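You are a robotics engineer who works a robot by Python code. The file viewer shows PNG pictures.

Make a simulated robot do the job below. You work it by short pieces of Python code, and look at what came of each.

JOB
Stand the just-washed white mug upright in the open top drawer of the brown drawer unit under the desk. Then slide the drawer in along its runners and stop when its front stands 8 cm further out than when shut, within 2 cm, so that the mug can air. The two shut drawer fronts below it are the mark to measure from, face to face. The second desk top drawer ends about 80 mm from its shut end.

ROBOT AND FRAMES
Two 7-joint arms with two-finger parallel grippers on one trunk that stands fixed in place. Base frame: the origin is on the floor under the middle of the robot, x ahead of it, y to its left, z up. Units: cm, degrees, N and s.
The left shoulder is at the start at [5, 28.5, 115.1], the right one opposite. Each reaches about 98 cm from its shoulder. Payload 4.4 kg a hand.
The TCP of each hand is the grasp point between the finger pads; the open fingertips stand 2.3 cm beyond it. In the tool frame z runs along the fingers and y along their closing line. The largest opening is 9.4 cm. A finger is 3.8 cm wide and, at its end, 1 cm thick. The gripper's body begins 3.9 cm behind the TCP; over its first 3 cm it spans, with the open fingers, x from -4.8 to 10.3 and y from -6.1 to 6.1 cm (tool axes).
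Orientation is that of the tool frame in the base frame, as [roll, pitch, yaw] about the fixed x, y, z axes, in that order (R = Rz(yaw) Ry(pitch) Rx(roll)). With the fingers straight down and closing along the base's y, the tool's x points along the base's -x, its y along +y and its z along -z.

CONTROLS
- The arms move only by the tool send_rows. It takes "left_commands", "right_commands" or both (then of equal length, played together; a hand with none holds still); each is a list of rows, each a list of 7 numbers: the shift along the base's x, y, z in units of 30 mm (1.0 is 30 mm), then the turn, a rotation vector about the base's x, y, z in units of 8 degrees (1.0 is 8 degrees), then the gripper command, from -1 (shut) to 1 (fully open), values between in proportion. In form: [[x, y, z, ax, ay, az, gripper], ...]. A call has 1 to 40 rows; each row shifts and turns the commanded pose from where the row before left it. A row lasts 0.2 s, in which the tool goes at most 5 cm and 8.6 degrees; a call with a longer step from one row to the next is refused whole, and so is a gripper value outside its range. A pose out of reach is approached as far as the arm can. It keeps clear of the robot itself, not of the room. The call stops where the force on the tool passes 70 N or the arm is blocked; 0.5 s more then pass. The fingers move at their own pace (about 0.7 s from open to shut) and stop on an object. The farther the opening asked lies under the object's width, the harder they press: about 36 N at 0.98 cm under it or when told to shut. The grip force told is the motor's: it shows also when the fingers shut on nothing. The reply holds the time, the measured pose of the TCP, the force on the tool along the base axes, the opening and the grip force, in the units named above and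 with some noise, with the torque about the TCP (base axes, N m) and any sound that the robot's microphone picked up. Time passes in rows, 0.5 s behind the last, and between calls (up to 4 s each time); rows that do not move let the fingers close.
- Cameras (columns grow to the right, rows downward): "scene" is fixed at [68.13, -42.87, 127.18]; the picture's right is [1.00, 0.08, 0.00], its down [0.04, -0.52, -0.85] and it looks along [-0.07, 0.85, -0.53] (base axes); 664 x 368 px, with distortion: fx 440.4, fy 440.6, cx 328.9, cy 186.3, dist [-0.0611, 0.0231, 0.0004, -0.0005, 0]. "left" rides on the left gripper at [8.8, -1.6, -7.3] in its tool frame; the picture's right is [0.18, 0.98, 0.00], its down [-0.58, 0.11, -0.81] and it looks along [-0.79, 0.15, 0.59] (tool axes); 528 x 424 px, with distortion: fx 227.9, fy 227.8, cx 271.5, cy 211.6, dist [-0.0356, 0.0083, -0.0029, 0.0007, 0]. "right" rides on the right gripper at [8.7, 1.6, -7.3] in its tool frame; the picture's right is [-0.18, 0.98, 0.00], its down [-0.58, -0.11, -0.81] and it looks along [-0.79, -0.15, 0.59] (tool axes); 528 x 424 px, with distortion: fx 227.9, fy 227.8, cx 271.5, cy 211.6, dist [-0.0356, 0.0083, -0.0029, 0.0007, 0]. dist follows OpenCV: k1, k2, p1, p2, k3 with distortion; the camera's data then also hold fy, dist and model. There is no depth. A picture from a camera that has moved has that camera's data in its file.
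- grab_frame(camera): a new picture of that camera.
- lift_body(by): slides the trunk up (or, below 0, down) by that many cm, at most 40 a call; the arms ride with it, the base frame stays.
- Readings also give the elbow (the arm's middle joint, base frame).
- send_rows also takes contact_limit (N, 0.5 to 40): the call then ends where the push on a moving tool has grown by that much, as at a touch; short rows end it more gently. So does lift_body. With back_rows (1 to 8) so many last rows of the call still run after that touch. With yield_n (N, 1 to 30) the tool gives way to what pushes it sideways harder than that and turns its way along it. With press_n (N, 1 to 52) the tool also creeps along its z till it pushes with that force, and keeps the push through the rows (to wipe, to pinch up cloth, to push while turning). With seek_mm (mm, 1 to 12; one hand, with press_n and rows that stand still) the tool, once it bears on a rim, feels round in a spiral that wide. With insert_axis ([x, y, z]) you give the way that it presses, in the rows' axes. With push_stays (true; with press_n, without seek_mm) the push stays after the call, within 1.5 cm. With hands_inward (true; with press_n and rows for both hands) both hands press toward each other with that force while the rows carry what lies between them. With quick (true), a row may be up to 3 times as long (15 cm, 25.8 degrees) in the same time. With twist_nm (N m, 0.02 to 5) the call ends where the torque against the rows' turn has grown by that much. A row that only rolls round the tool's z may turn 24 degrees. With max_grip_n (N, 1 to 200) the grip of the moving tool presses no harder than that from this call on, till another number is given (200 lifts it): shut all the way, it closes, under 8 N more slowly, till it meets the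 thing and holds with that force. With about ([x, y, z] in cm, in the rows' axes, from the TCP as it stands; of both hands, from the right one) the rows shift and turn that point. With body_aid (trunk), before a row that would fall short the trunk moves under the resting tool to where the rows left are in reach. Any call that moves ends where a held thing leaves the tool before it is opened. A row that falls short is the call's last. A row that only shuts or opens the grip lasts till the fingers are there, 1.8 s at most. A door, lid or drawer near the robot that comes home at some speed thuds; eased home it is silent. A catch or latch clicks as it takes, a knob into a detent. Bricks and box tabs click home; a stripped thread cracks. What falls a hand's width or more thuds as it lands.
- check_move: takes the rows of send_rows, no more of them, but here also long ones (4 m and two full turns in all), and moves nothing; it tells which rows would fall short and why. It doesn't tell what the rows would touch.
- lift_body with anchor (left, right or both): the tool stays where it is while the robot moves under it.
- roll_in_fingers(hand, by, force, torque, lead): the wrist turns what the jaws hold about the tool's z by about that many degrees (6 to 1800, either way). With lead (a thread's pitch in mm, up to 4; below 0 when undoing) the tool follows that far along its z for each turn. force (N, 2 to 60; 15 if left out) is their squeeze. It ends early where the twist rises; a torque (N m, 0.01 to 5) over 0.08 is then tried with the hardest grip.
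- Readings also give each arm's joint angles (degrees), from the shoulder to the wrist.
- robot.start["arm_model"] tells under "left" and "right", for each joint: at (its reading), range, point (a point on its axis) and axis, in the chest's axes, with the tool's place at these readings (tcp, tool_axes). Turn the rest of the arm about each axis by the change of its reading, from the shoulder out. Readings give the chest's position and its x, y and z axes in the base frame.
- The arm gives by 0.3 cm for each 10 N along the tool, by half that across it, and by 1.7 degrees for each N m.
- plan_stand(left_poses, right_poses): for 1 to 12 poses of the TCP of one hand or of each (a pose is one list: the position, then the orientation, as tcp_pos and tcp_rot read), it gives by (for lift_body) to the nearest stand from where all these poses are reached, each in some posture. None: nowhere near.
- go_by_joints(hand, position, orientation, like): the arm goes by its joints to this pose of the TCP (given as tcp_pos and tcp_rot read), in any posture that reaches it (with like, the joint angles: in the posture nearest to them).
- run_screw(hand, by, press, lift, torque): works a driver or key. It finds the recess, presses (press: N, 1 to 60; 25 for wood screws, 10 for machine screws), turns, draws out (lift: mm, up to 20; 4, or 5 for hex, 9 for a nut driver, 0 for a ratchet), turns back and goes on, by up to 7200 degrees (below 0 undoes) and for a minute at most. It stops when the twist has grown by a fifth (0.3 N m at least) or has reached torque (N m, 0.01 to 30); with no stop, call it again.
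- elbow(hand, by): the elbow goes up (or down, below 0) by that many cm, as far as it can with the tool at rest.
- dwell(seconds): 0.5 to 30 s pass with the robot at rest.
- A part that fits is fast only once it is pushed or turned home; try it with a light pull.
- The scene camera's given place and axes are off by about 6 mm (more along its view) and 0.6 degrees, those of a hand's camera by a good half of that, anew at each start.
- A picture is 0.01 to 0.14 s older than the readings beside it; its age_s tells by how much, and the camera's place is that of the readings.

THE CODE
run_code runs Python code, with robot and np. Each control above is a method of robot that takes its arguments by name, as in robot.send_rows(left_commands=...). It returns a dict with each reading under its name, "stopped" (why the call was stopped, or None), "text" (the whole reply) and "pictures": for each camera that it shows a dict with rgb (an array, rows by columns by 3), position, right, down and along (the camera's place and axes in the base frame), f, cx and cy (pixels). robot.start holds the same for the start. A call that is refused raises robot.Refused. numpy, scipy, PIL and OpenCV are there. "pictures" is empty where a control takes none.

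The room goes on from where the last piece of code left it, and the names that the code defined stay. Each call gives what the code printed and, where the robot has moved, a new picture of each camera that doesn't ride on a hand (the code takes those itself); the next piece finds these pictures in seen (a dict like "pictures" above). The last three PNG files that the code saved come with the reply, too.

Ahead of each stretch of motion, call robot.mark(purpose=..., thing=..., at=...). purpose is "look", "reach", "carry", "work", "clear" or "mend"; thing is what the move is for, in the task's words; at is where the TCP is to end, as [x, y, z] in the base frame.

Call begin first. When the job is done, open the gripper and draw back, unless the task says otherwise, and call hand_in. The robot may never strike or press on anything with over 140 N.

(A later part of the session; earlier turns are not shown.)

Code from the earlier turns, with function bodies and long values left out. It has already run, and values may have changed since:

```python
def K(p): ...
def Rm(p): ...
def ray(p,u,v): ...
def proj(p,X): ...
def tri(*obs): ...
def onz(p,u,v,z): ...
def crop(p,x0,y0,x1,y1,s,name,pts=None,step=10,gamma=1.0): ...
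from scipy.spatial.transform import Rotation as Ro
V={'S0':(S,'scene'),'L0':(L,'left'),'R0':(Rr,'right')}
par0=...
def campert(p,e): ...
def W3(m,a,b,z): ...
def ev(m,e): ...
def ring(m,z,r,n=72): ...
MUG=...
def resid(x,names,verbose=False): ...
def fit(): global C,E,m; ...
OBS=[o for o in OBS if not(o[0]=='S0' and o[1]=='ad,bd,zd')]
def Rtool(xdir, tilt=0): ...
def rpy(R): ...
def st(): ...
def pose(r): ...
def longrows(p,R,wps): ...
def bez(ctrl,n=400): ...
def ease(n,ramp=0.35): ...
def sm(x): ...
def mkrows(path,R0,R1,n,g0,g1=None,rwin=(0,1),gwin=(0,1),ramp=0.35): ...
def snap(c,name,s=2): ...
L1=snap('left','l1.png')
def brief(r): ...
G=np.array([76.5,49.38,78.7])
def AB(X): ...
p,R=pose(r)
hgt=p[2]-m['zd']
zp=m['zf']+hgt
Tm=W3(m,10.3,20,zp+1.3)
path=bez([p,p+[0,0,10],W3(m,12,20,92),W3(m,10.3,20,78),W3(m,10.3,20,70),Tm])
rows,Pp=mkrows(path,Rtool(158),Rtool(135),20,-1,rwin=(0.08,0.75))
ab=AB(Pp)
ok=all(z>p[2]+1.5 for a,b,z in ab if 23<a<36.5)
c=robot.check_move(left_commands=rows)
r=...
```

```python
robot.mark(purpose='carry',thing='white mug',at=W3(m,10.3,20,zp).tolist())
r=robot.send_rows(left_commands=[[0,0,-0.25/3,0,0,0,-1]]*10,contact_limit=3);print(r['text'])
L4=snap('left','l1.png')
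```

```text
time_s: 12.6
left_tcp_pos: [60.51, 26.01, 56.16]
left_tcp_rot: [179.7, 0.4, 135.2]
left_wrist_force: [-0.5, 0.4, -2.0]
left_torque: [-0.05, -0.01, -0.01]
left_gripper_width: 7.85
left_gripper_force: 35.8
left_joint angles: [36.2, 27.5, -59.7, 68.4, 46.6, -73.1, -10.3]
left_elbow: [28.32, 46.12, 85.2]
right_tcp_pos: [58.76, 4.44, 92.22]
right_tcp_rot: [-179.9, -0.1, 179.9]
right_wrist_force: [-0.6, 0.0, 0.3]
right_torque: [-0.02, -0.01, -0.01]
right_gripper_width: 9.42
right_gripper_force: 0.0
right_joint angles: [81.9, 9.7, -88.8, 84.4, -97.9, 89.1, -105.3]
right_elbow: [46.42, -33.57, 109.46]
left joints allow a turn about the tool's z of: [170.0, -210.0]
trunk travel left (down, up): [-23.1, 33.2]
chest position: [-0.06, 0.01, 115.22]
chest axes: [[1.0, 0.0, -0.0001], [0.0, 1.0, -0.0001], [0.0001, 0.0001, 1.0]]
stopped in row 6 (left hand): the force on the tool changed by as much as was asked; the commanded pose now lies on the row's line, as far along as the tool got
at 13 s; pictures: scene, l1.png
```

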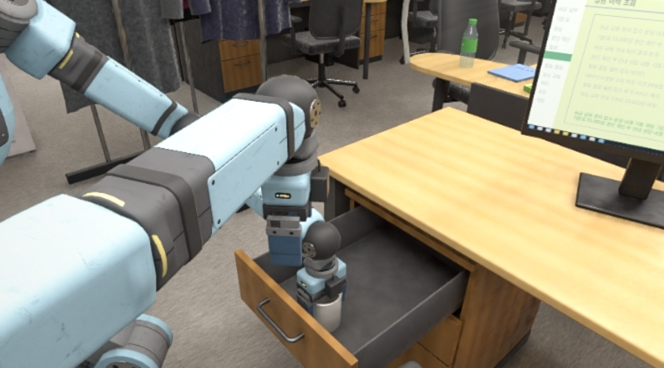

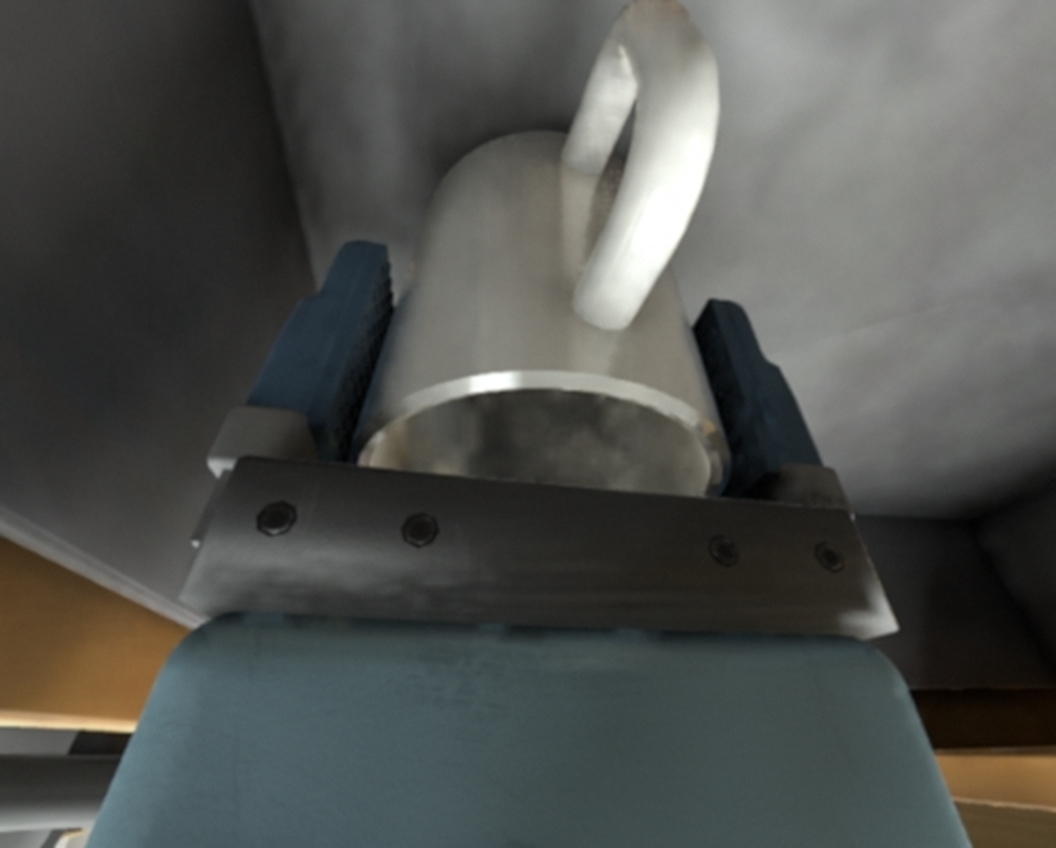

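```python
TILT=60;Rh=Rtool(m['yaw']+90,TILT);zt_=Rh.apply([0,0,1]);bar=W3(m,m['ha'],m['W']/2,m['hz'])
pre=bar-4.2*zt_;print(AB(pre))
p,R=pose(r);p=p-[0,0,0.08]
gpre=2.8/9.4*2-1
path=np.r_[np.linspace(p,p+[0,0,6],30),bez([p+[0,0,6],p+[0,0,16],W3(m,0,19.7,73),W3(m,-9.5,19.5,66),pre])]
rows,Pp=mkrows(path,Rtool(135),Rh,19,1,gpre,rwin=(0.2,1.0),gwin=(0.25,0.6),ramp=0.25)
def sweep(rows,p,R):
    for row in rows:
        p=p+3*np.array(row[:3]);R=Ro.from_rotvec(np.array(row[3:6])*8,degrees=True)*R;w=(row[6]+1)/2*4.7
        pts=[[0,s*y,z] for s in(1,-1) for y,z in[(w,2.3),(w+1,2.3),(w+1.5,0.5),(w+1.5,-2),(w,0),(w,-2),(6.1,-3.9),(3,-3.9),(0,-3.9),(6.1,-8)]]
        ab=AB(p+R.apply(pts))
        def box(a0,a1,z0,z1): return np.hypot(np.maximum(0,np.maximum(a0-ab[:,0],ab[:,0]-a1)),np.maximum(0,np.maximum(z0-ab[:,2],ab[:,2]-z1))).min()
        print(AB(p)[0],'w',round(2*w,1),'front',round(box(0,1.7,48,63),1),'mug',round(box(6.3,14.3,49,58.7),1),'bar',round(box(-3.65,-2.8,58.2,59.05),1))
sweep(rows,p,Rtool(135))
ain=W3(m,1,0,0)-W3(m,0,0,0)
print(robot.check_move(left_commands=rows+[[*(zt_*3.3/3),0,0,0,gpre]]+[[*(ain*26/3/4),0,0,0,-1]]*4)['text'])
```

```text
[[-6.85 19.52 60.73]]
len 33.7 max step 2.163502883873151 7.183063295486194
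[10.34 19.97 56.43] w 9.4 front 2.4 mug 0.7 bar 6.9
[10.34 19.97 57.46] w 9.4 front 2.4 mug 0.7 bar 7.0
[10.34 19.97 59.05] w 9.4 front 2.4 mug 0.7 bar 6.9
[10.34 19.97 61.02] w 9.4 front 2.4 mug 0.7 bar 7.1
[10.29 19.97 63.17] w 9.4 front 2.4 mug 2.3 bar 7.6
[ 9.86 19.96 65.29] w 8.9 front 2.7 mug 4.3 bar 8.2
[ 8.87 19.93 67.2 ] w 7.7 front 2.9 mug 6.0 bar 8.9
[ 7.31 19.89 68.69] w 6.5 front 3.3 mug 7.4 bar 9.2
[ 5.34 19.84 69.58] w 5.3 front 3.5 mug 8.5 bar 9.0
[ 3.2  19.79 69.88] w 4.1 front 3.6 mug 9.2 bar 8.6
[ 1.05 19.74 69.7 ] w 2.9 front 3.5 mug 9.9 bar 8.0
[-1.04 19.69 69.13] w 2.8 front 3.3 mug 10.5 bar 6.9
[-2.99 19.64 68.2 ] w 2.8 front 3.5 mug 11.1 bar 5.8
[-4.76 19.6  66.95] w 2.8 front 4.1 mug 11.5 bar 4.7
[-6.21 19.56 65.37] w 2.8 front 4.1 mug 11.8 bar 3.7
[-7.08 19.53 63.61] w 2.8 front 4.1 mug 11.7 bar 3.0
[-7.23 19.52 62.04] w 2.8 front 4.0 mug 11.2 bar 2.4
[-6.99 19.52 61.05] w 2.8 front 3.8 mug 10.6 bar 2.1
[-6.85 19.52 60.73] w 2.8 front 3.7 mug 10.4 bar 1.8
every row is in reach
at 13 s; pictures: scene
```

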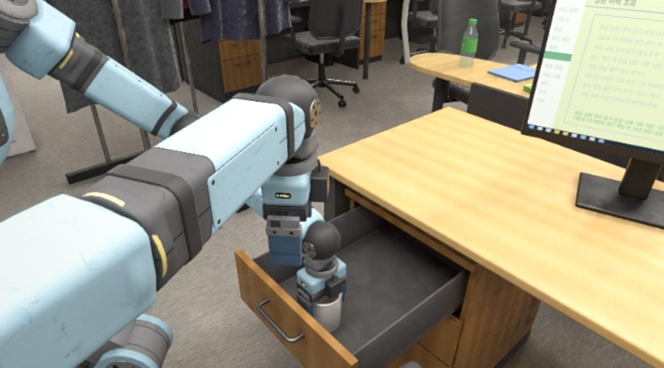

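```python
rows,Pp=mkrows(path,Rtool(135),Rh,19,1,gpre,rwin=(0.2,1.0),gwin=(0.34,0.7),ramp=0.25)
robot.mark(purpose='clear',thing='white mug',at=p.tolist())
r=robot.send_rows(left_commands=[[0,0,-0.08/3,0,0,0,-1],[0,0,0,0,0,0,1]]);brief(r);print(r['text'].splitlines()[-1])
if r['stopped'] is None and r['left_gripper_width']>9.2:
    robot.mark(purpose='reach',thing='handle of the top drawer',at=(bar-0.9*zt_).tolist())
    r=robot.send_rows(left_commands=rows);print(r['text'])
L5=snap('left','l1.png');S5=snap('scene','s1.png');R5=snap('right','r1.png')
```

```text
len 33.7 max step 2.163502883873151 7.183063295486194
None | time_s=13.3 left_tcp_pos=[60.53, 26.01, 56.17] left_tcp_rot=[179.9, 0.3, 135.2] left_wrist_force=[-0.5, -0.6, 0.4] left_torque=[0.0, -0.02, -0.02] left_gripper_width=9.37 left_gripper_force=0.0
chest axes: [[1.0, 0.0, 0.0], [0.0, 1.0, 0.0], [0.0, 0.0, 1.0]]
time_s: 17.4
left_tcp_pos: [48.45, 13.6, 60.75]
left_tcp_rot: [119.9, 0.0, 134.6]
left_wrist_force: [-0.6, -0.1, 0.0]
left_torque: [0.0, 0.0, 0.02]
left_gripper_width: 2.75
left_gripper_force: 0.1
left_joint angles: [35.0, 18.7, -88.8, 86.9, -13.6, -106.0, 31.2]
left_elbow: [28.08, 40.03, 81.91]
right_tcp_pos: [58.75, 4.44, 92.23]
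right_tcp_rot: [-179.9, -0.1, 179.9]
right_wrist_force: [-0.3, 0.0, 0.3]
right_torque: [0.0, -0.01, 0.01]
right_gripper_width: 9.42
right_gripper_force: 0.0
right_joint angles: [81.9, 9.7, -88.8, 84.4, -97.9, 89.1, -105.3]
right_elbow: [46.42, -33.57, 109.46]
left joints allow a turn about the tool's z of: [240.0, -140.0]
trunk travel left (down, up): [-23.1, 33.2]
chest position: [-0.07, 0.0, 115.2]
chest axes: [[1.0, 0.0, 0.0], [0.0, 1.0, 0.0], [0.0, 0.0, 1.0]]
at 17 s; pictures: scene, l1.png, s1.png, r1.png
```

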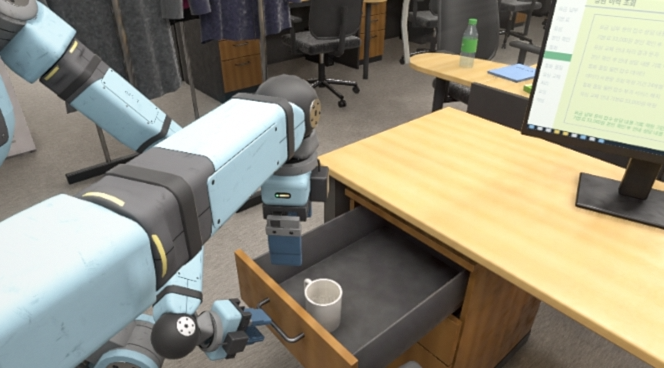

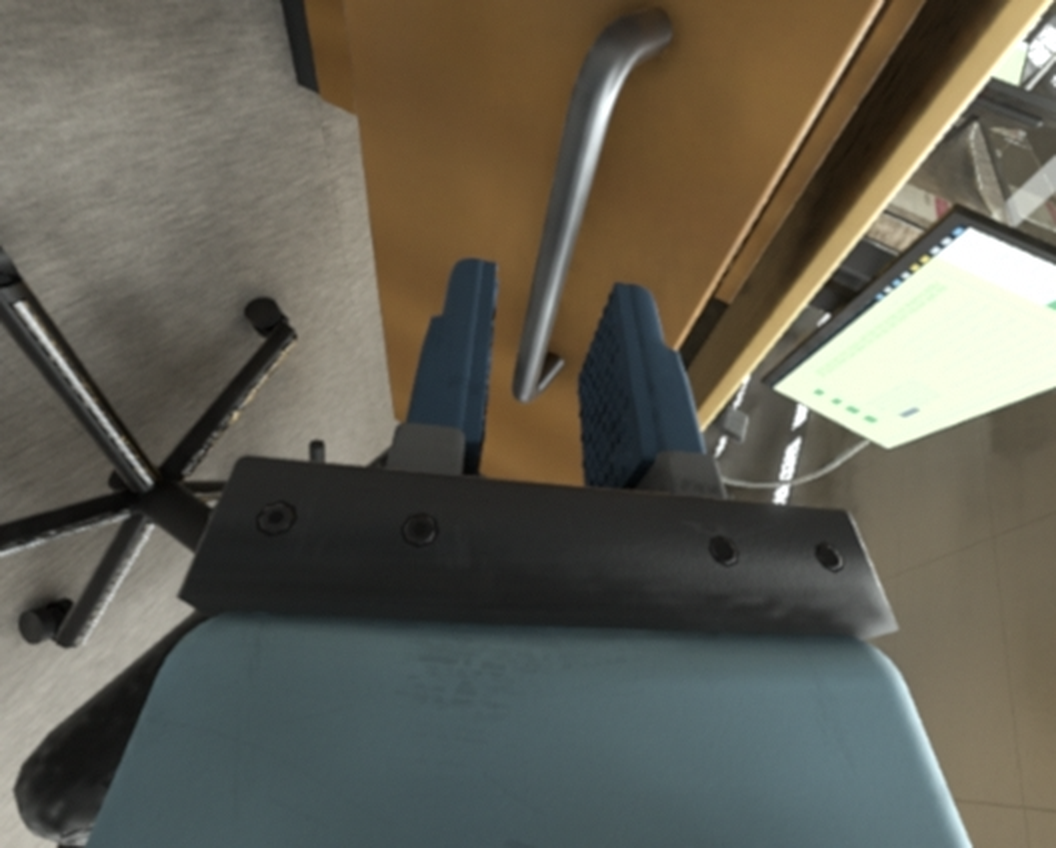

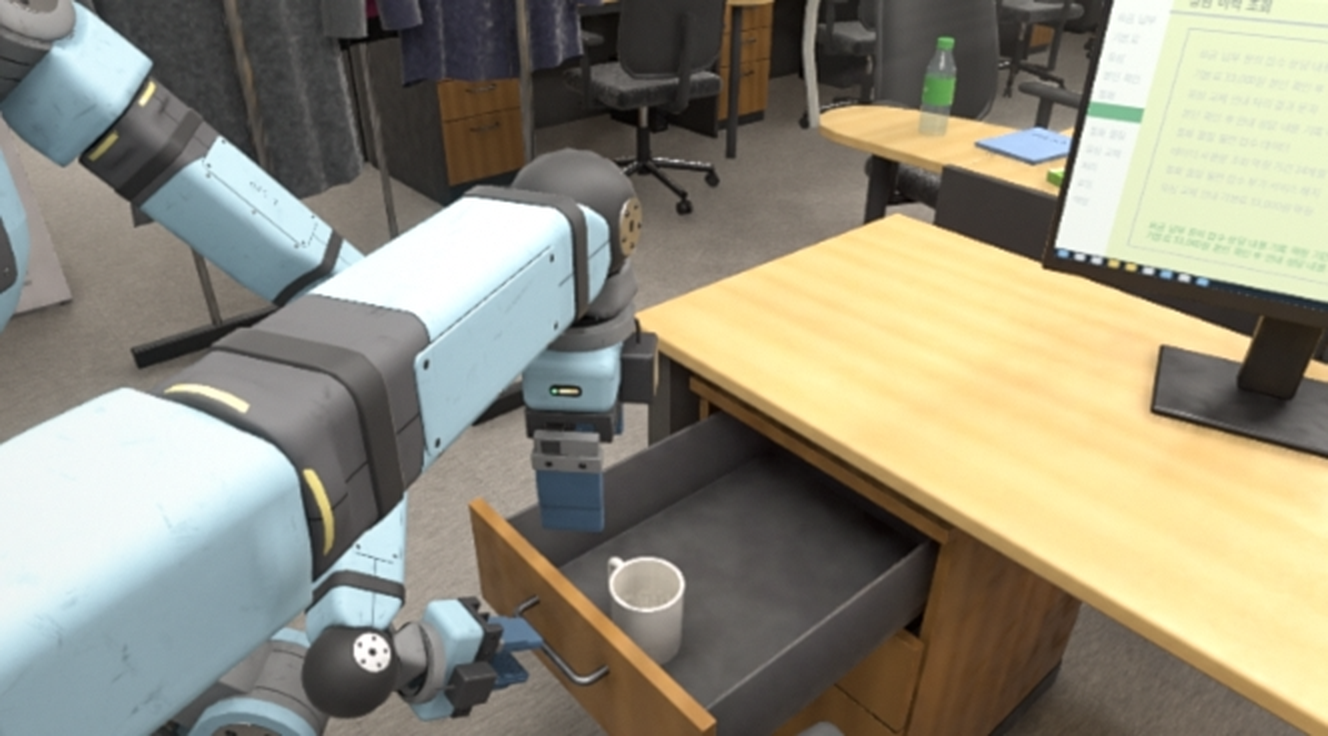

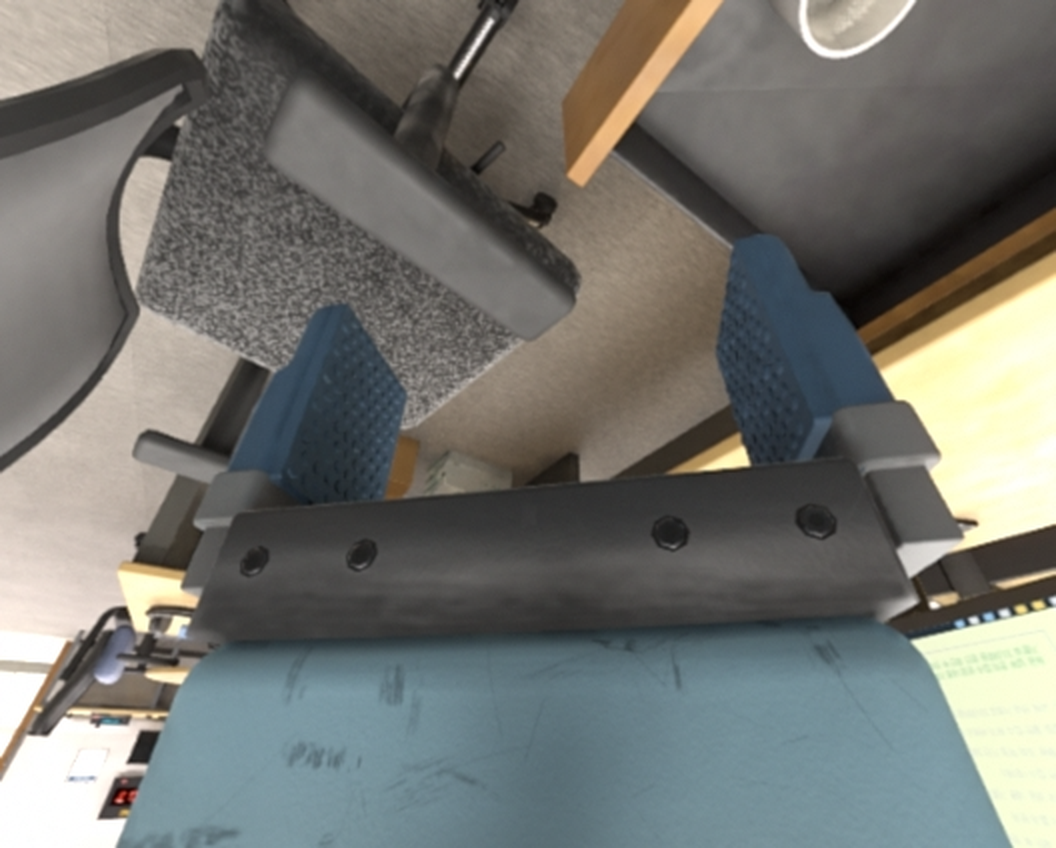

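```python
V['L5']=(L5,'left')
def h(x,y): return (x/2-.5,y/2-.5)
OBS+=[('L5','ha,_,hz',[h(587,130),h(566,215),h(543,310)]),('L5','0,W/2+hw,hz',[h(655,27)]),('L5','0,W/2-hw,hz',[h(556,362)]),
('L5','0,_,zb',[h(360,125),h(392,405)]),('L5','0,0,zb',[h(394,418)]),('L5','0,_,zt',[h(886,2),h(680,345)]),
('L5','ap,so,zp1',[h(727,303)]),('L5','ap,_,zp1',[h(925,3)]),('L5','D,0,zbot',[h(321,97)]),('L5','D,_,zbot',[h(304,2)]),
('L5','ad,_,zd',[h(1050,3),h(705,428)]),('L5','ad,_,zd0',[h(1010,3),h(700,410)])]
def lines(m,da=0):
    L_=[]
    def seg(A,B,n=40): L_.append(np.linspace(W3(m,*A),W3(m,*B),n))
    W=m['W']
    for a in (da,da+m['t']): seg((a,0,m['zt']),(a,W,m['zt']))
    seg((da,0,m['zb']),(da,W,m['zb']))
    for b in (0,W): seg((da,b,m['zb']),(da,b,m['zt']),15);seg((m['D'],b,m['zbot']),(m['D'],b,m['z2']))
    seg((da+m['ha'],W/2-5,m['hz']),(da+m['ha'],W/2+5,m['hz']),20)
    for z in('z2','z3','zbot'): seg((m['D'],0,m[z]),(m['D'],W,m[z]))
    for z in('zp0','zp1'): seg((m['ap'],0,m[z]),(m['ap'],W,m[z]))
    seg((m['ad'],-30,m['zd']),(m['ad'],m['bd'],m['zd']))
    return np.vstack(L_)
def vis(p,X): 
    Y=(X-p['position'])@Rm(p).T;k=(Y[:,2]>0)&(np.hypot(Y[:,0],Y[:,1])<1.6*Y[:,2]);return proj(p,X[k])
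fit()
crop(L5,120,0,528,250,3,'a.png',pts=vis(C['L5'],lines(m)),step=20,gamma=.8)
crop(S5,220,150,560,368,4,'b.png',pts=vis(C['S0'],lines(m)),step=20,gamma=.8)
p,R=pose(r);bar=W3(m,m['ha'],m['W']/2,m['hz']);print('bar in tool',R.inv().apply(bar-p))
```

```text
L0 _,W-s,zs [ 0.3 -1.2]
L0 D,W,z2 [ 0.  -1.1]
R0 _,s+0.2,zf [-1.  -0.5]
L5 0,W/2+hw,hz [1.2 0.4]
S0 rim [ 0.6 -0.1  0.4  0.7  0.   0.3  0.3  0.2]
S0 side [-0.6 -0.5 -0.3 -0.5]
S0 base [-1.2]
L0 side [-1.3 -0.9 -0.5]
L0 base [-0.7]
L1 rim [ 0.1  0.3 -0.8  0.2  0.2  1.   1.2  0. ]
L1 base [-0.1 -0.5 -0.2]
fing S0 [0.07 1.84]
fing S0 [-0.6  1.8]
yaw=44.92±0.11, ox=67.27±0.12, oy=4.90±0.11, zt=63.20±0.10, zb=48.32±0.11, W=38.74±0.12, t=1.63±0.04, D=33.92±0.14, z2=47.69±0.22, z3=32.43±0.30, s=2.82±0.06, zs=60.93±0.12, zf=49.45±0.15, zsb=48.74±0.23, zp0=64.07±0.14, zp1=66.01±0.12, ap=33.82±0.12, ac=35.78±0.11, si=1.06±0.09, so=-0.56±0.08, zd=71.92±0.12, ad=30.52±0.11, bd=49.10±0.13, zd0=70.03±0.12, ha=-3.15±0.05, hz=58.74±0.10, hw=6.07±0.05, zbot=6.91±0.24, mx=76.53±0.12, my=49.41±0.11, mr=3.97±0.03, mh=9.26±0.08
{'scene': array([-0.49, -0.23,  1.05, -0.18, -0.05, -0.07]), 'left': array([-0.03, -0.04,  0.17,  0.29, -0.43,  0.06]), 'right': array([ 0.31,  0.13,  0.27,  0.13,  0.06, -0.12])}
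bar in tool [-0.06  0.26  4.5 ]
at 17 s; pictures: a.png, b.png
```

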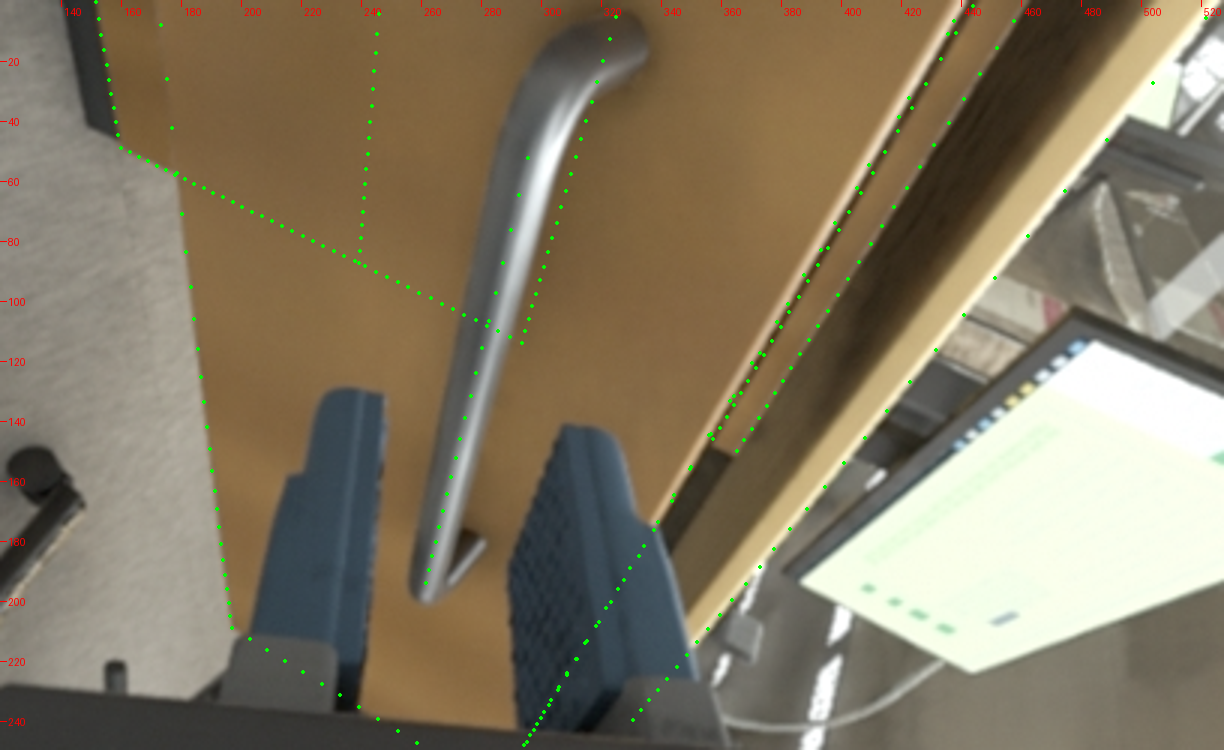

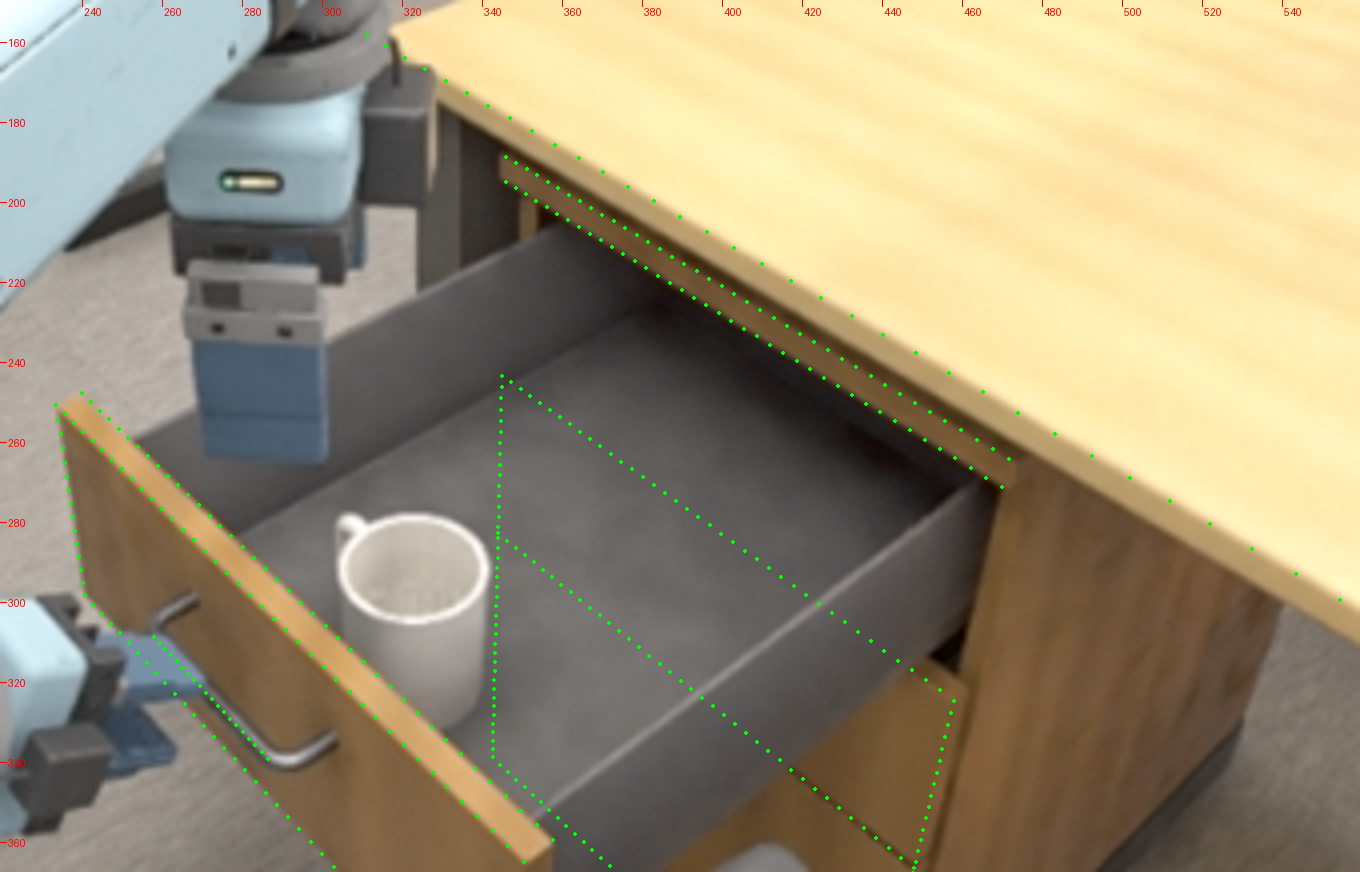

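```python
Rh=Rtool(m['yaw']+90,TILT);zt_=Rh.apply([0,0,1]);Gh=bar-1.0*zt_-0.05*Rh.apply([0,1,0])
rows,_=mkrows(bez([p,Gh-2*zt_,Gh]),R,Rh,5,gpre)
robot.mark(purpose='reach',thing='handle of the top drawer',at=Gh.tolist())
r=robot.send_rows(left_commands=rows);brief(r)
if r['stopped'] is None and np.linalg.norm(r['left_wrist_force'])<4:
    r=robot.send_rows(left_commands=[[0,0,0,0,0,0,-1]]);print(r['text'])
L6=snap('left','l1.png');S6=snap('scene','s1.png');R6=robot.grab_frame(camera='right')['pictures']['right']
print(AB(r['left_tcp_pos']))
crop(R6,260,0,528,200,4,'a.png',pts=vis(C['R0'],lines(m)),step=20)
```

```text
len 3.5 max step 0.9417753967015137 0.0899067273487813
None | time_s=18.9 left_tcp_pos=[50.95, 15.8, 59.09] left_tcp_rot=[119.9, 0.0, 135.1] left_wrist_force=[0.6, 0.8, 0.3] left_torque=[-0.01, 0.01, -0.04] left_gripper_width=2.75 left_gripper_force=0.0
time_s: 19.4
left_tcp_pos: [50.98, 15.74, 59.13]
left_tcp_rot: [120.1, 0.0, 135.2]
left_wrist_force: [2.4, -0.5, 3.2]
left_mean force: [0.4, 0.1, 1.34]
left_torque: [-0.06, -0.02, 0.08]
left_gripper_width: 0.96
left_gripper_force: 35.7
left_joint angles: [35.3, 19.5, -87.6, 82.8, -13.2, -101.4, 31.5]
left_elbow: [28.47, 40.47, 82.48]
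right_tcp_pos: [58.74, 4.44, 92.23]
right_tcp_rot: [-179.9, -0.1, 179.9]
right_wrist_force: [0.7, -0.2, -0.5]
right_mean force: [0.04, -0.08, -0.04]
right_torque: [0.0, 0.02, -0.01]
right_gripper_width: 9.42
right_gripper_force: 0.0
right_joint angles: [81.9, 9.7, -88.8, 84.4, -97.9, 89.1, -105.3]
right_elbow: [46.42, -33.57, 109.46]
left joints allow a turn about the tool's z of: [240.0, -160.0]
trunk travel left (down, up): [-23.1, 33.2]
chest position: [-0.08, 0.0, 115.21]
chest axes: [[1.0, 0.0, 0.0001], [0.0, 1.0, 0.0], [-0.0001, 0.0, 1.0]]
[[-3.88 19.18 59.13]]
at 19 s; pictures: scene, l1.png, s1.png, a.png
```

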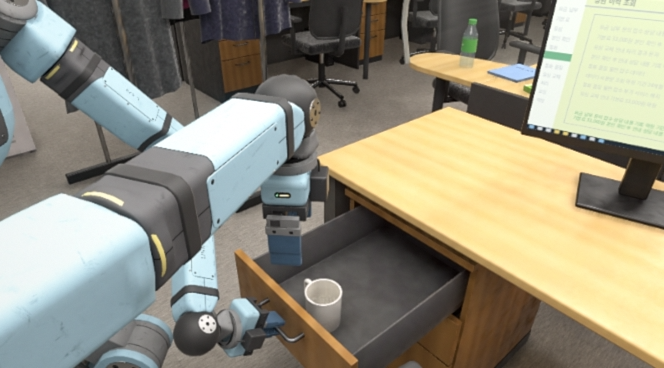

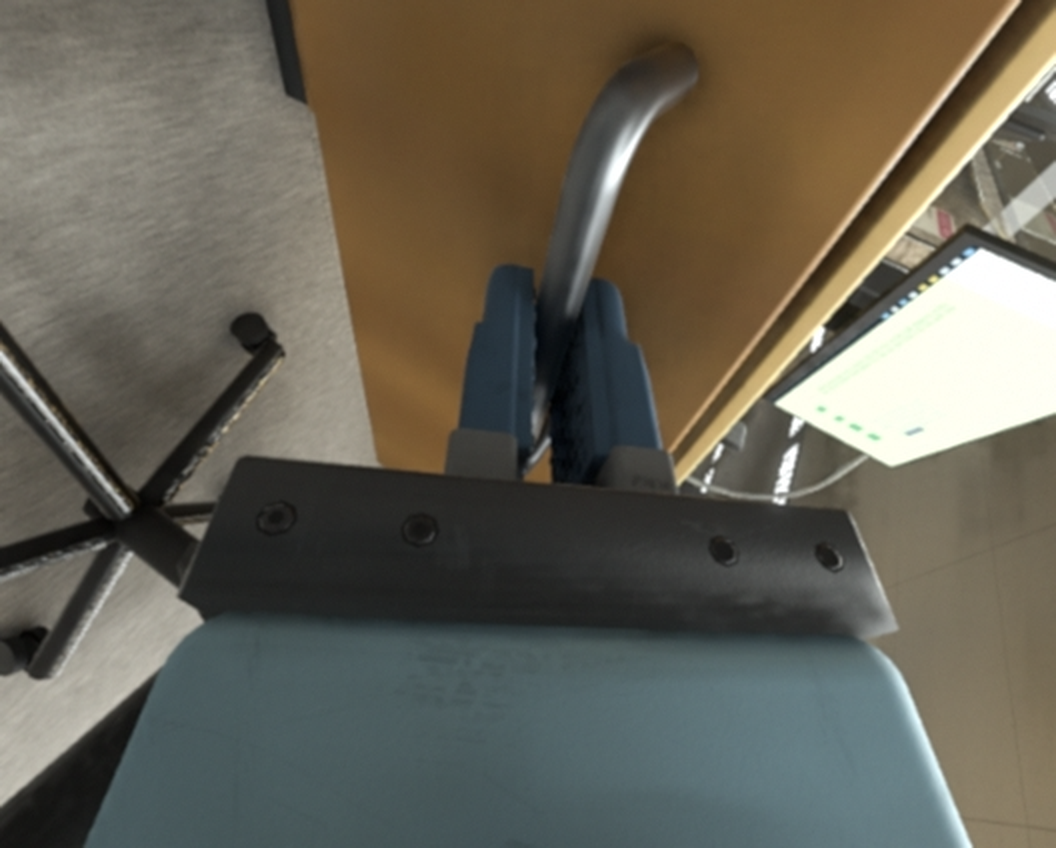

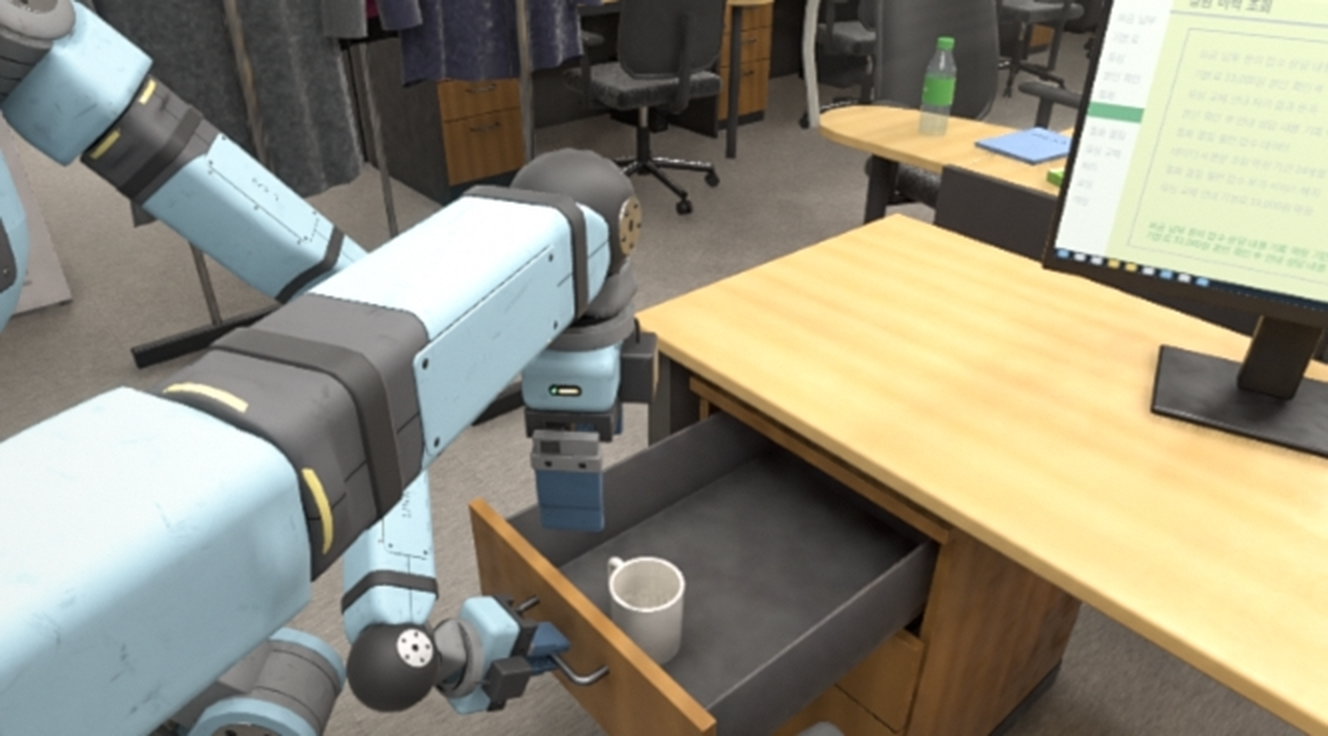

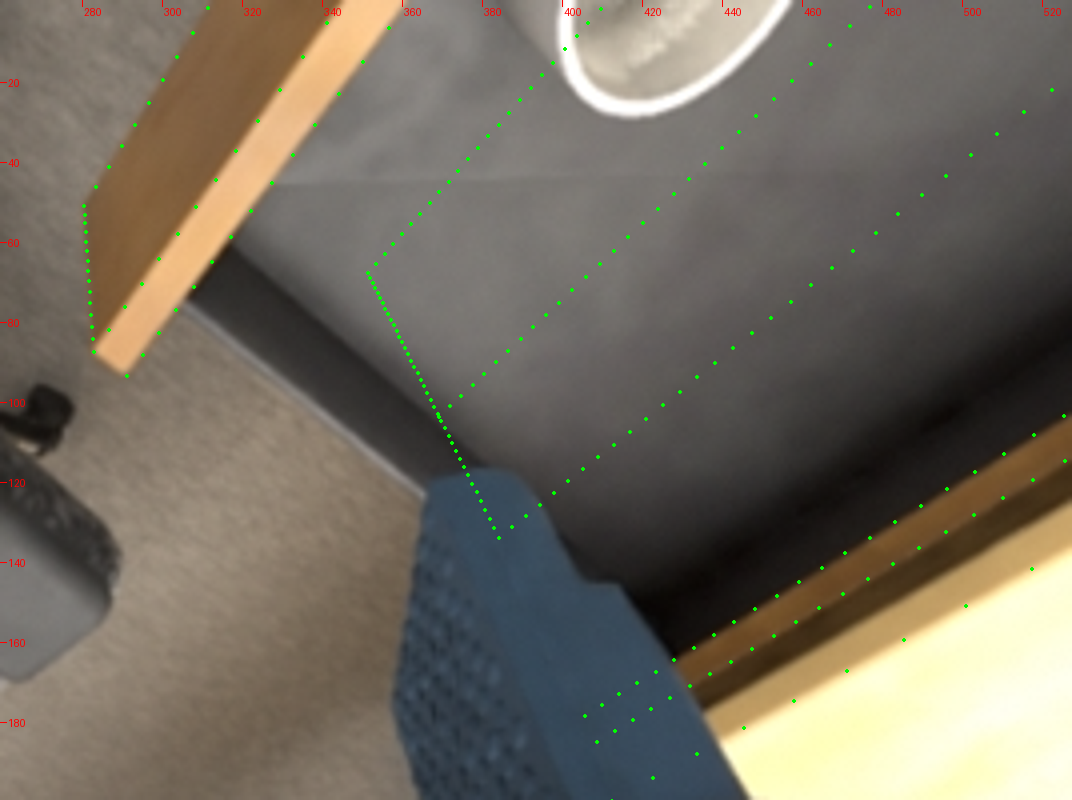

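```python
p,R=pose(r);pg=p.copy();ain=W3(m,1,0,0)-W3(m,0,0,0);trav=m['D']-8
rows,_=mkrows(bez([p,p+trav*ain]),Rh,Rh,22,-1,ramp=0.3)
print(robot.check_move(left_commands=rows)['text'])
robot.mark(purpose='work',thing='top drawer',at=(p+trav*ain).tolist())
r=robot.send_rows(left_commands=rows,yield_n=12);print(r['text'])
da=(AB(r['left_tcp_pos'])-AB(pg))[0];print(da)
L7=snap('left','l1.png');S7=robot.grab_frame(camera='scene')['pictures']['scene'];R7=robot.grab_frame(camera='right')['pictures']['right']
crop(S7,290,150,530,368,5,'b.png',pts=vis(C['S0'],lines(m,trav)),step=20,gamma=.8)
crop(R7,300,0,528,200,5,'a.png',pts=vis(campert(R7,E['right']),lines(m,trav)),step=20)
```

```text
len 25.9 max step 1.5067517235726835 0.0
every row is in reach
time_s: 24.2
left_tcp_pos: [69.24, 33.96, 59.13]
left_tcp_rot: [120.0, 0.1, 135.1]
left_wrist_force: [-3.9, -0.2, 3.2]
left_torque: [-0.07, -0.02, 0.07]
left_gripper_width: 0.96
left_gripper_force: 35.9
left_joint angles: [43.6, 25.9, -80.0, 61.2, -7.9, -72.3, 23.8]
left_elbow: [32.21, 44.99, 87.42]
right_tcp_pos: [58.72, 4.43, 92.27]
right_tcp_rot: [-179.9, -0.1, 179.9]
right_wrist_force: [0.1, 0.1, 0.6]
right_torque: [0.0, 0.01, -0.04]
right_gripper_width: 9.42
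right_gripper_force: 0.0
right_joint angles: [81.9, 9.7, -88.8, 84.4, -97.9, 89.1, -105.3]
right_elbow: [46.42, -33.57, 109.46]
left joints allow a turn about the tool's z of: [230.0, -180.0]
trunk travel left (down, up): [-23.1, 33.2]
chest position: [-0.12, -0.02, 115.2]
chest axes: [[1.0, 0.0, 0.0006], [0.0, 1.0, 0.0002], [-0.0006, -0.0002, 1.0]]
[25.8   0.01  0.  ]
at 24 s; pictures: scene, l1.png, b.png, a.png
```

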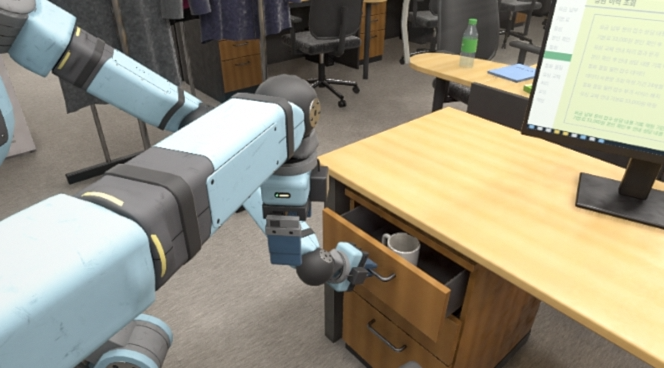

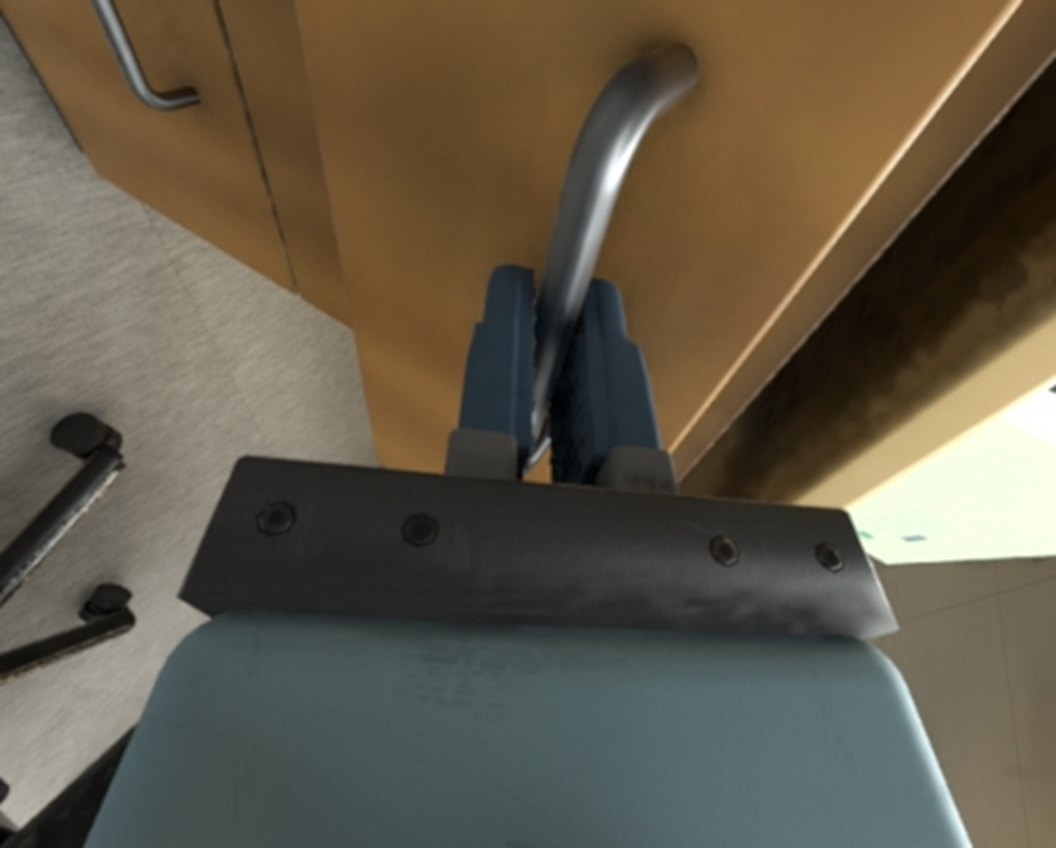

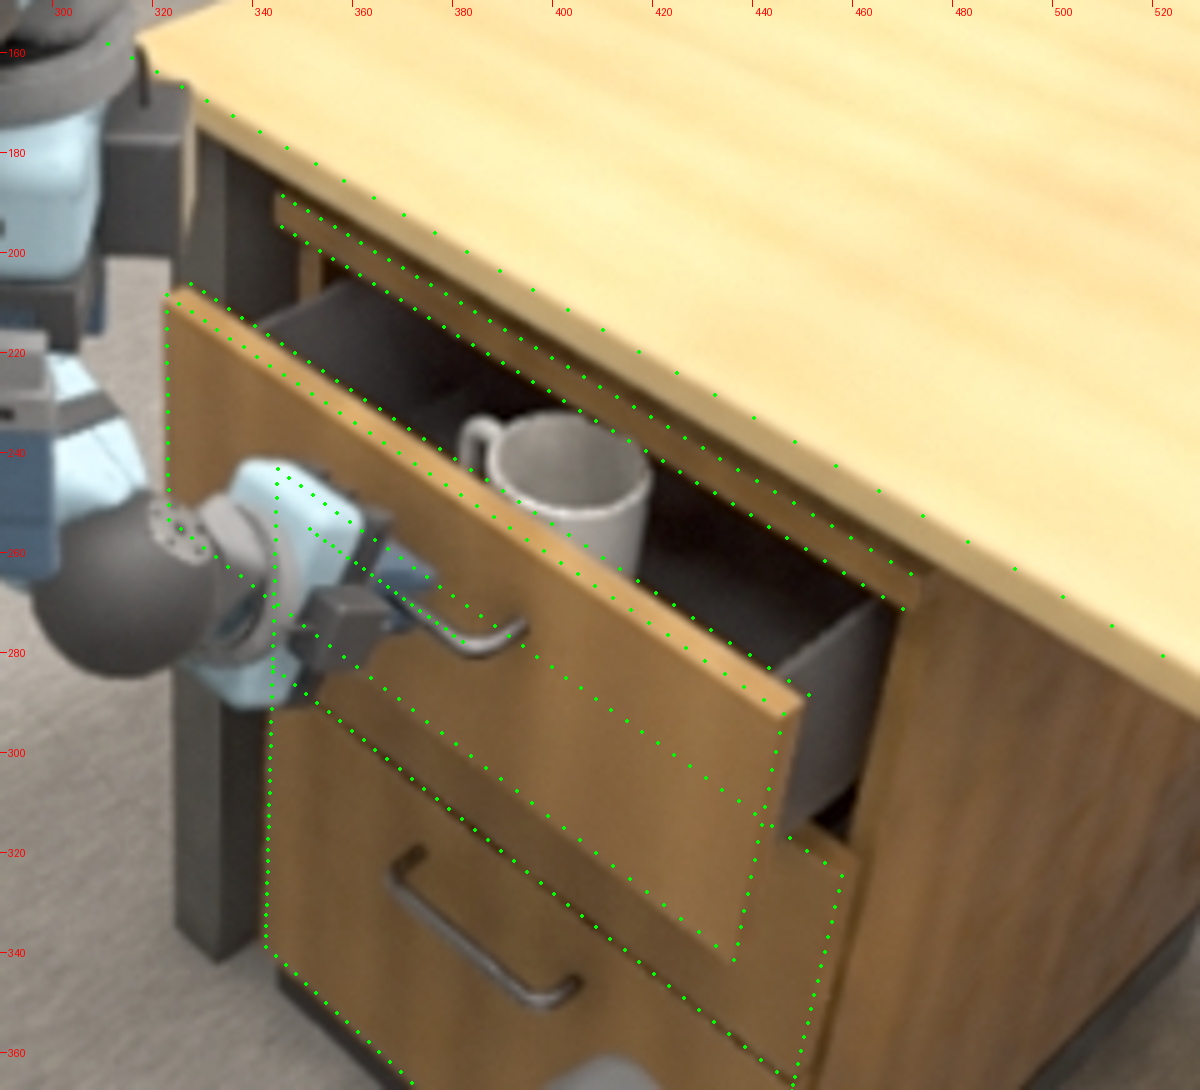

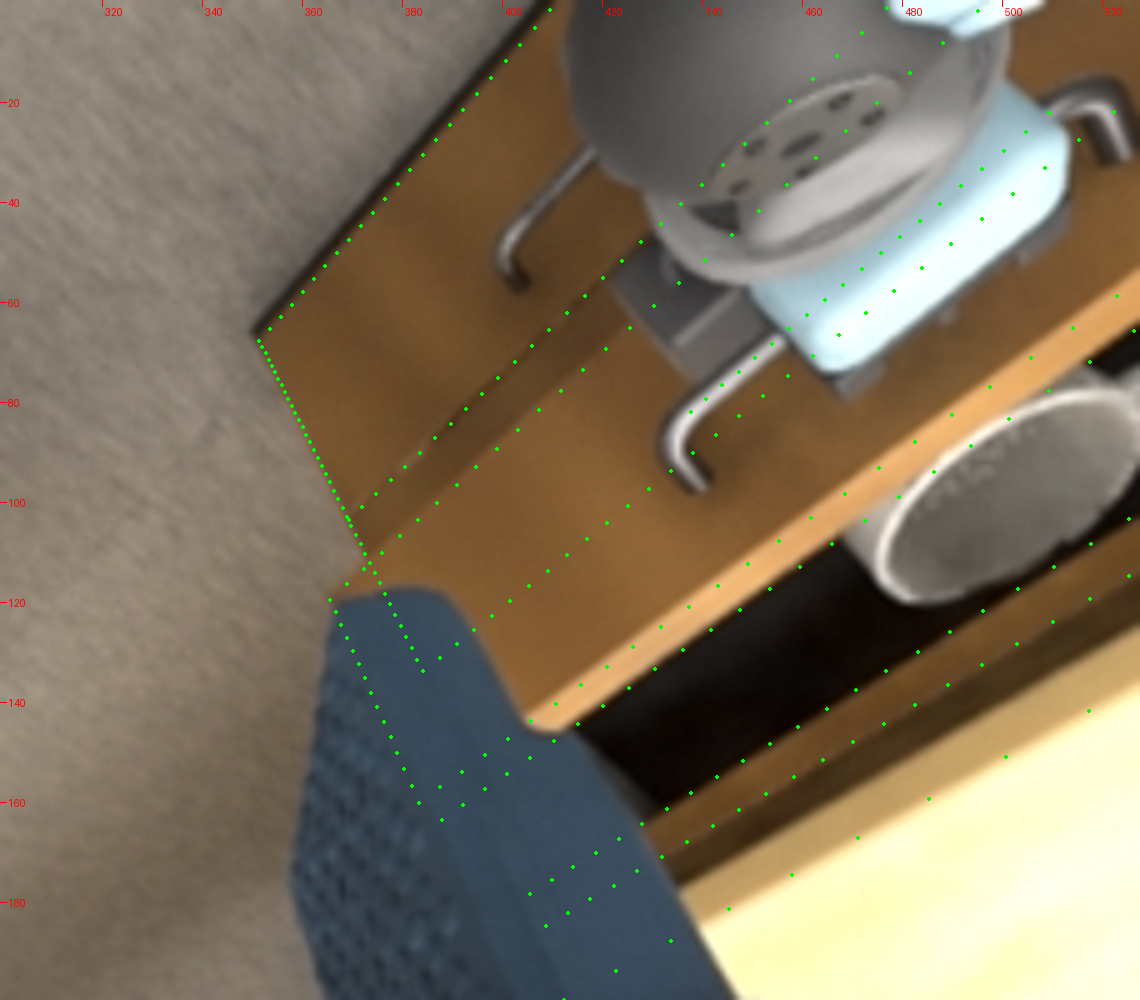

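```python
V['L7']=(L7,'left');V['R7']=(R7,'right')
par0.update(q=25.8,hz3=27)
def hs(x,y): return (290+x/5-.5,150+y/5-.5)
def hr(x,y): return (300+x/5-.5,y/5-.5)
OBS+=[('S0','q,0,zt',[hs(781,720)]),('S0','q+t,0,zt',[hs(804,702)]),('S0','q,W,zt',[hs(163,297)]),('S0','q+t,W,zt',[hs(185,286)]),('S0','q,W/2-hw,hz',[hs(521,626)]),
('S0','D,W/2+hw,hz3',[hs(420,853)]),('S0','D,W/2-hw,hz3',[hs(577,982)]),
('R7','D,W/2-hw,hz3',[hr(520,286)]),('R7','q,W/2-hw,hz',[hr(702,487)]),('R7','q,_,zt',[hr(525,718),hr(1135,272)]),('R7','q+t,_,zt',[hr(570,725),hr(1135,318)]),
('L7','D,W/2-hw,hz3',[h(195,96)]),('L7','D,0,z3',[h(299,295)]),('L7','D,_,z3',[h(216,2)]),('L7','D,0,zbot',[h(98,175)]),
('L7','q,W/2+hw,hz',[h(679,66)]),('L7','q,_,zb',[h(355,335),h(378,462)]),('L7','q,_,zt',[h(1021,2),h(671,450)]),('L7','ap,_,zp1',[h(1054,57),h(680,490)])]
fit();print('GAP',m['D']-m['q'])
```

```text
L0 _,W-s,zs [ 0.3 -1.2]
L0 D,W,z2 [-0. -1.]
R0 _,s+0.2,zf [-1.  -0.5]
L5 0,_,zt [3.2 0.6]
L5 ap,so,zp1 [1.  0.9]
L5 D,0,zbot [-0.3  1.6]
L7 q,_,zt [-0.4 -1.1]
L7 ap,_,zp1 [-0.5  3.1]
S0 rim [ 0.6 -0.   0.3  0.7 -0.   0.3  0.3  0.2]
S0 side [-0.7 -0.7 -0.2 -0.4]
S0 base [-1.2]
L0 side [-1.3 -0.9 -0.6]
L0 base [-0.8]
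L1 rim [-0.   0.2 -0.8  0.2  0.1  0.9  1.1  0. ]
L1 base [ 0.1 -0.4 -0.1]
fing S0 [0.19 1.72]
fing S0 [-0.7   1.69]
yaw=44.89±0.06, ox=67.39±0.11, oy=4.71±0.09, zt=63.22±0.09, zb=48.29±0.10, W=38.90±0.09, t=1.63±0.04, D=33.95±0.09, z2=47.84±0.17, z3=32.39±0.16, s=2.86±0.06, zs=60.98±0.11, zf=49.44±0.15, zsb=48.75±0.21, zp0=64.14±0.13, zp1=66.09±0.09, ap=33.93±0.09, ac=35.89±0.10, si=1.08±0.08, so=-0.53±0.08, zd=72.03±0.10, ad=30.59±0.11, bd=49.27±0.12, zd0=70.15±0.11, ha=-3.15±0.05, hz=58.79±0.09, hw=6.12±0.03, zbot=6.75±0.19, mx=76.64±0.10, my=49.38±0.10, mr=3.99±0.02, mh=9.30±0.08, q=25.72±0.05, hz3=27.55±0.18
{'scene': array([-0.52, -0.31,  0.64, -0.16, -0.11, -0.02]), 'left': array([-0.02,  0.18,  0.12,  0.21, -0.36,  0.03]), 'right': array([ 0.11,  0.28,  0.26,  0.14,  0.05, -0.21])}
GAP 8.229643532496684
at 24 s; pictures: none, as the robot has not moved
```

```python
p,R=pose(r);end=p-14*zt_
rows,_=mkrows(bez([p,end]),Rh,Rh,8,gpre,1,gwin=(0.3,0.95))
print(robot.check_move(left_commands=rows)['text'])
robot.mark(purpose='clear',thing='handle of the top drawer',at=end.tolist())
r=robot.send_rows(left_commands=[[0,0,0,0,0,0,gpre]]+rows);print(r['text'])
L8=snap('left','l1.png');S8=robot.grab_frame(camera='scene')['pictures']['scene'];R8=robot.grab_frame(camera='right')['pictures']['right']
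crop(S8,290,150,530,368,5,'b.png',pts=vis(C['S0'],lines(m,m['q'])),step=20,gamma=.8)
crop(R8,300,0,528,200,5,'a.png',pts=vis(campert(R8,E['right']),lines(m,m['q'])),step=20)
```

```text
len 14.0 max step 2.3469961865111264 0.0
every row is in reach
time_s: 27.1
left_tcp_pos: [60.6, 25.72, 66.16]
left_tcp_rot: [120.2, 0.1, 134.8]
left_wrist_force: [0.1, -0.7, -0.1]
left_torque: [0.0, -0.01, 0.05]
left_gripper_width: 9.34
left_gripper_force: 0.2
left_joint angles: [41.7, 29.7, -80.4, 86.4, -8.5, -93.2, 22.1]
left_elbow: [30.1, 47.56, 87.42]
right_tcp_pos: [58.76, 4.43, 92.23]
right_tcp_rot: [-179.9, -0.1, 179.9]
right_wrist_force: [-0.3, -0.9, -0.5]
right_torque: [-0.03, -0.02, -0.02]
right_gripper_width: 9.42
right_gripper_force: 0.1
right_joint angles: [81.9, 9.7, -88.7, 84.4, -97.9, 89.1, -105.3]
right_elbow: [46.42, -33.57, 109.46]
left joints allow a turn about the tool's z of: [230.0, -180.0]
trunk travel left (down, up): [-23.1, 33.3]
chest position: [0.0, 0.09, 115.1]
chest axes: [[1.0, 0.0, 0.0], [0.0, 1.0, 0.0], [0.0, 0.0, 1.0]]
at 27 s; pictures: scene, l1.png, b.png, a.png
```

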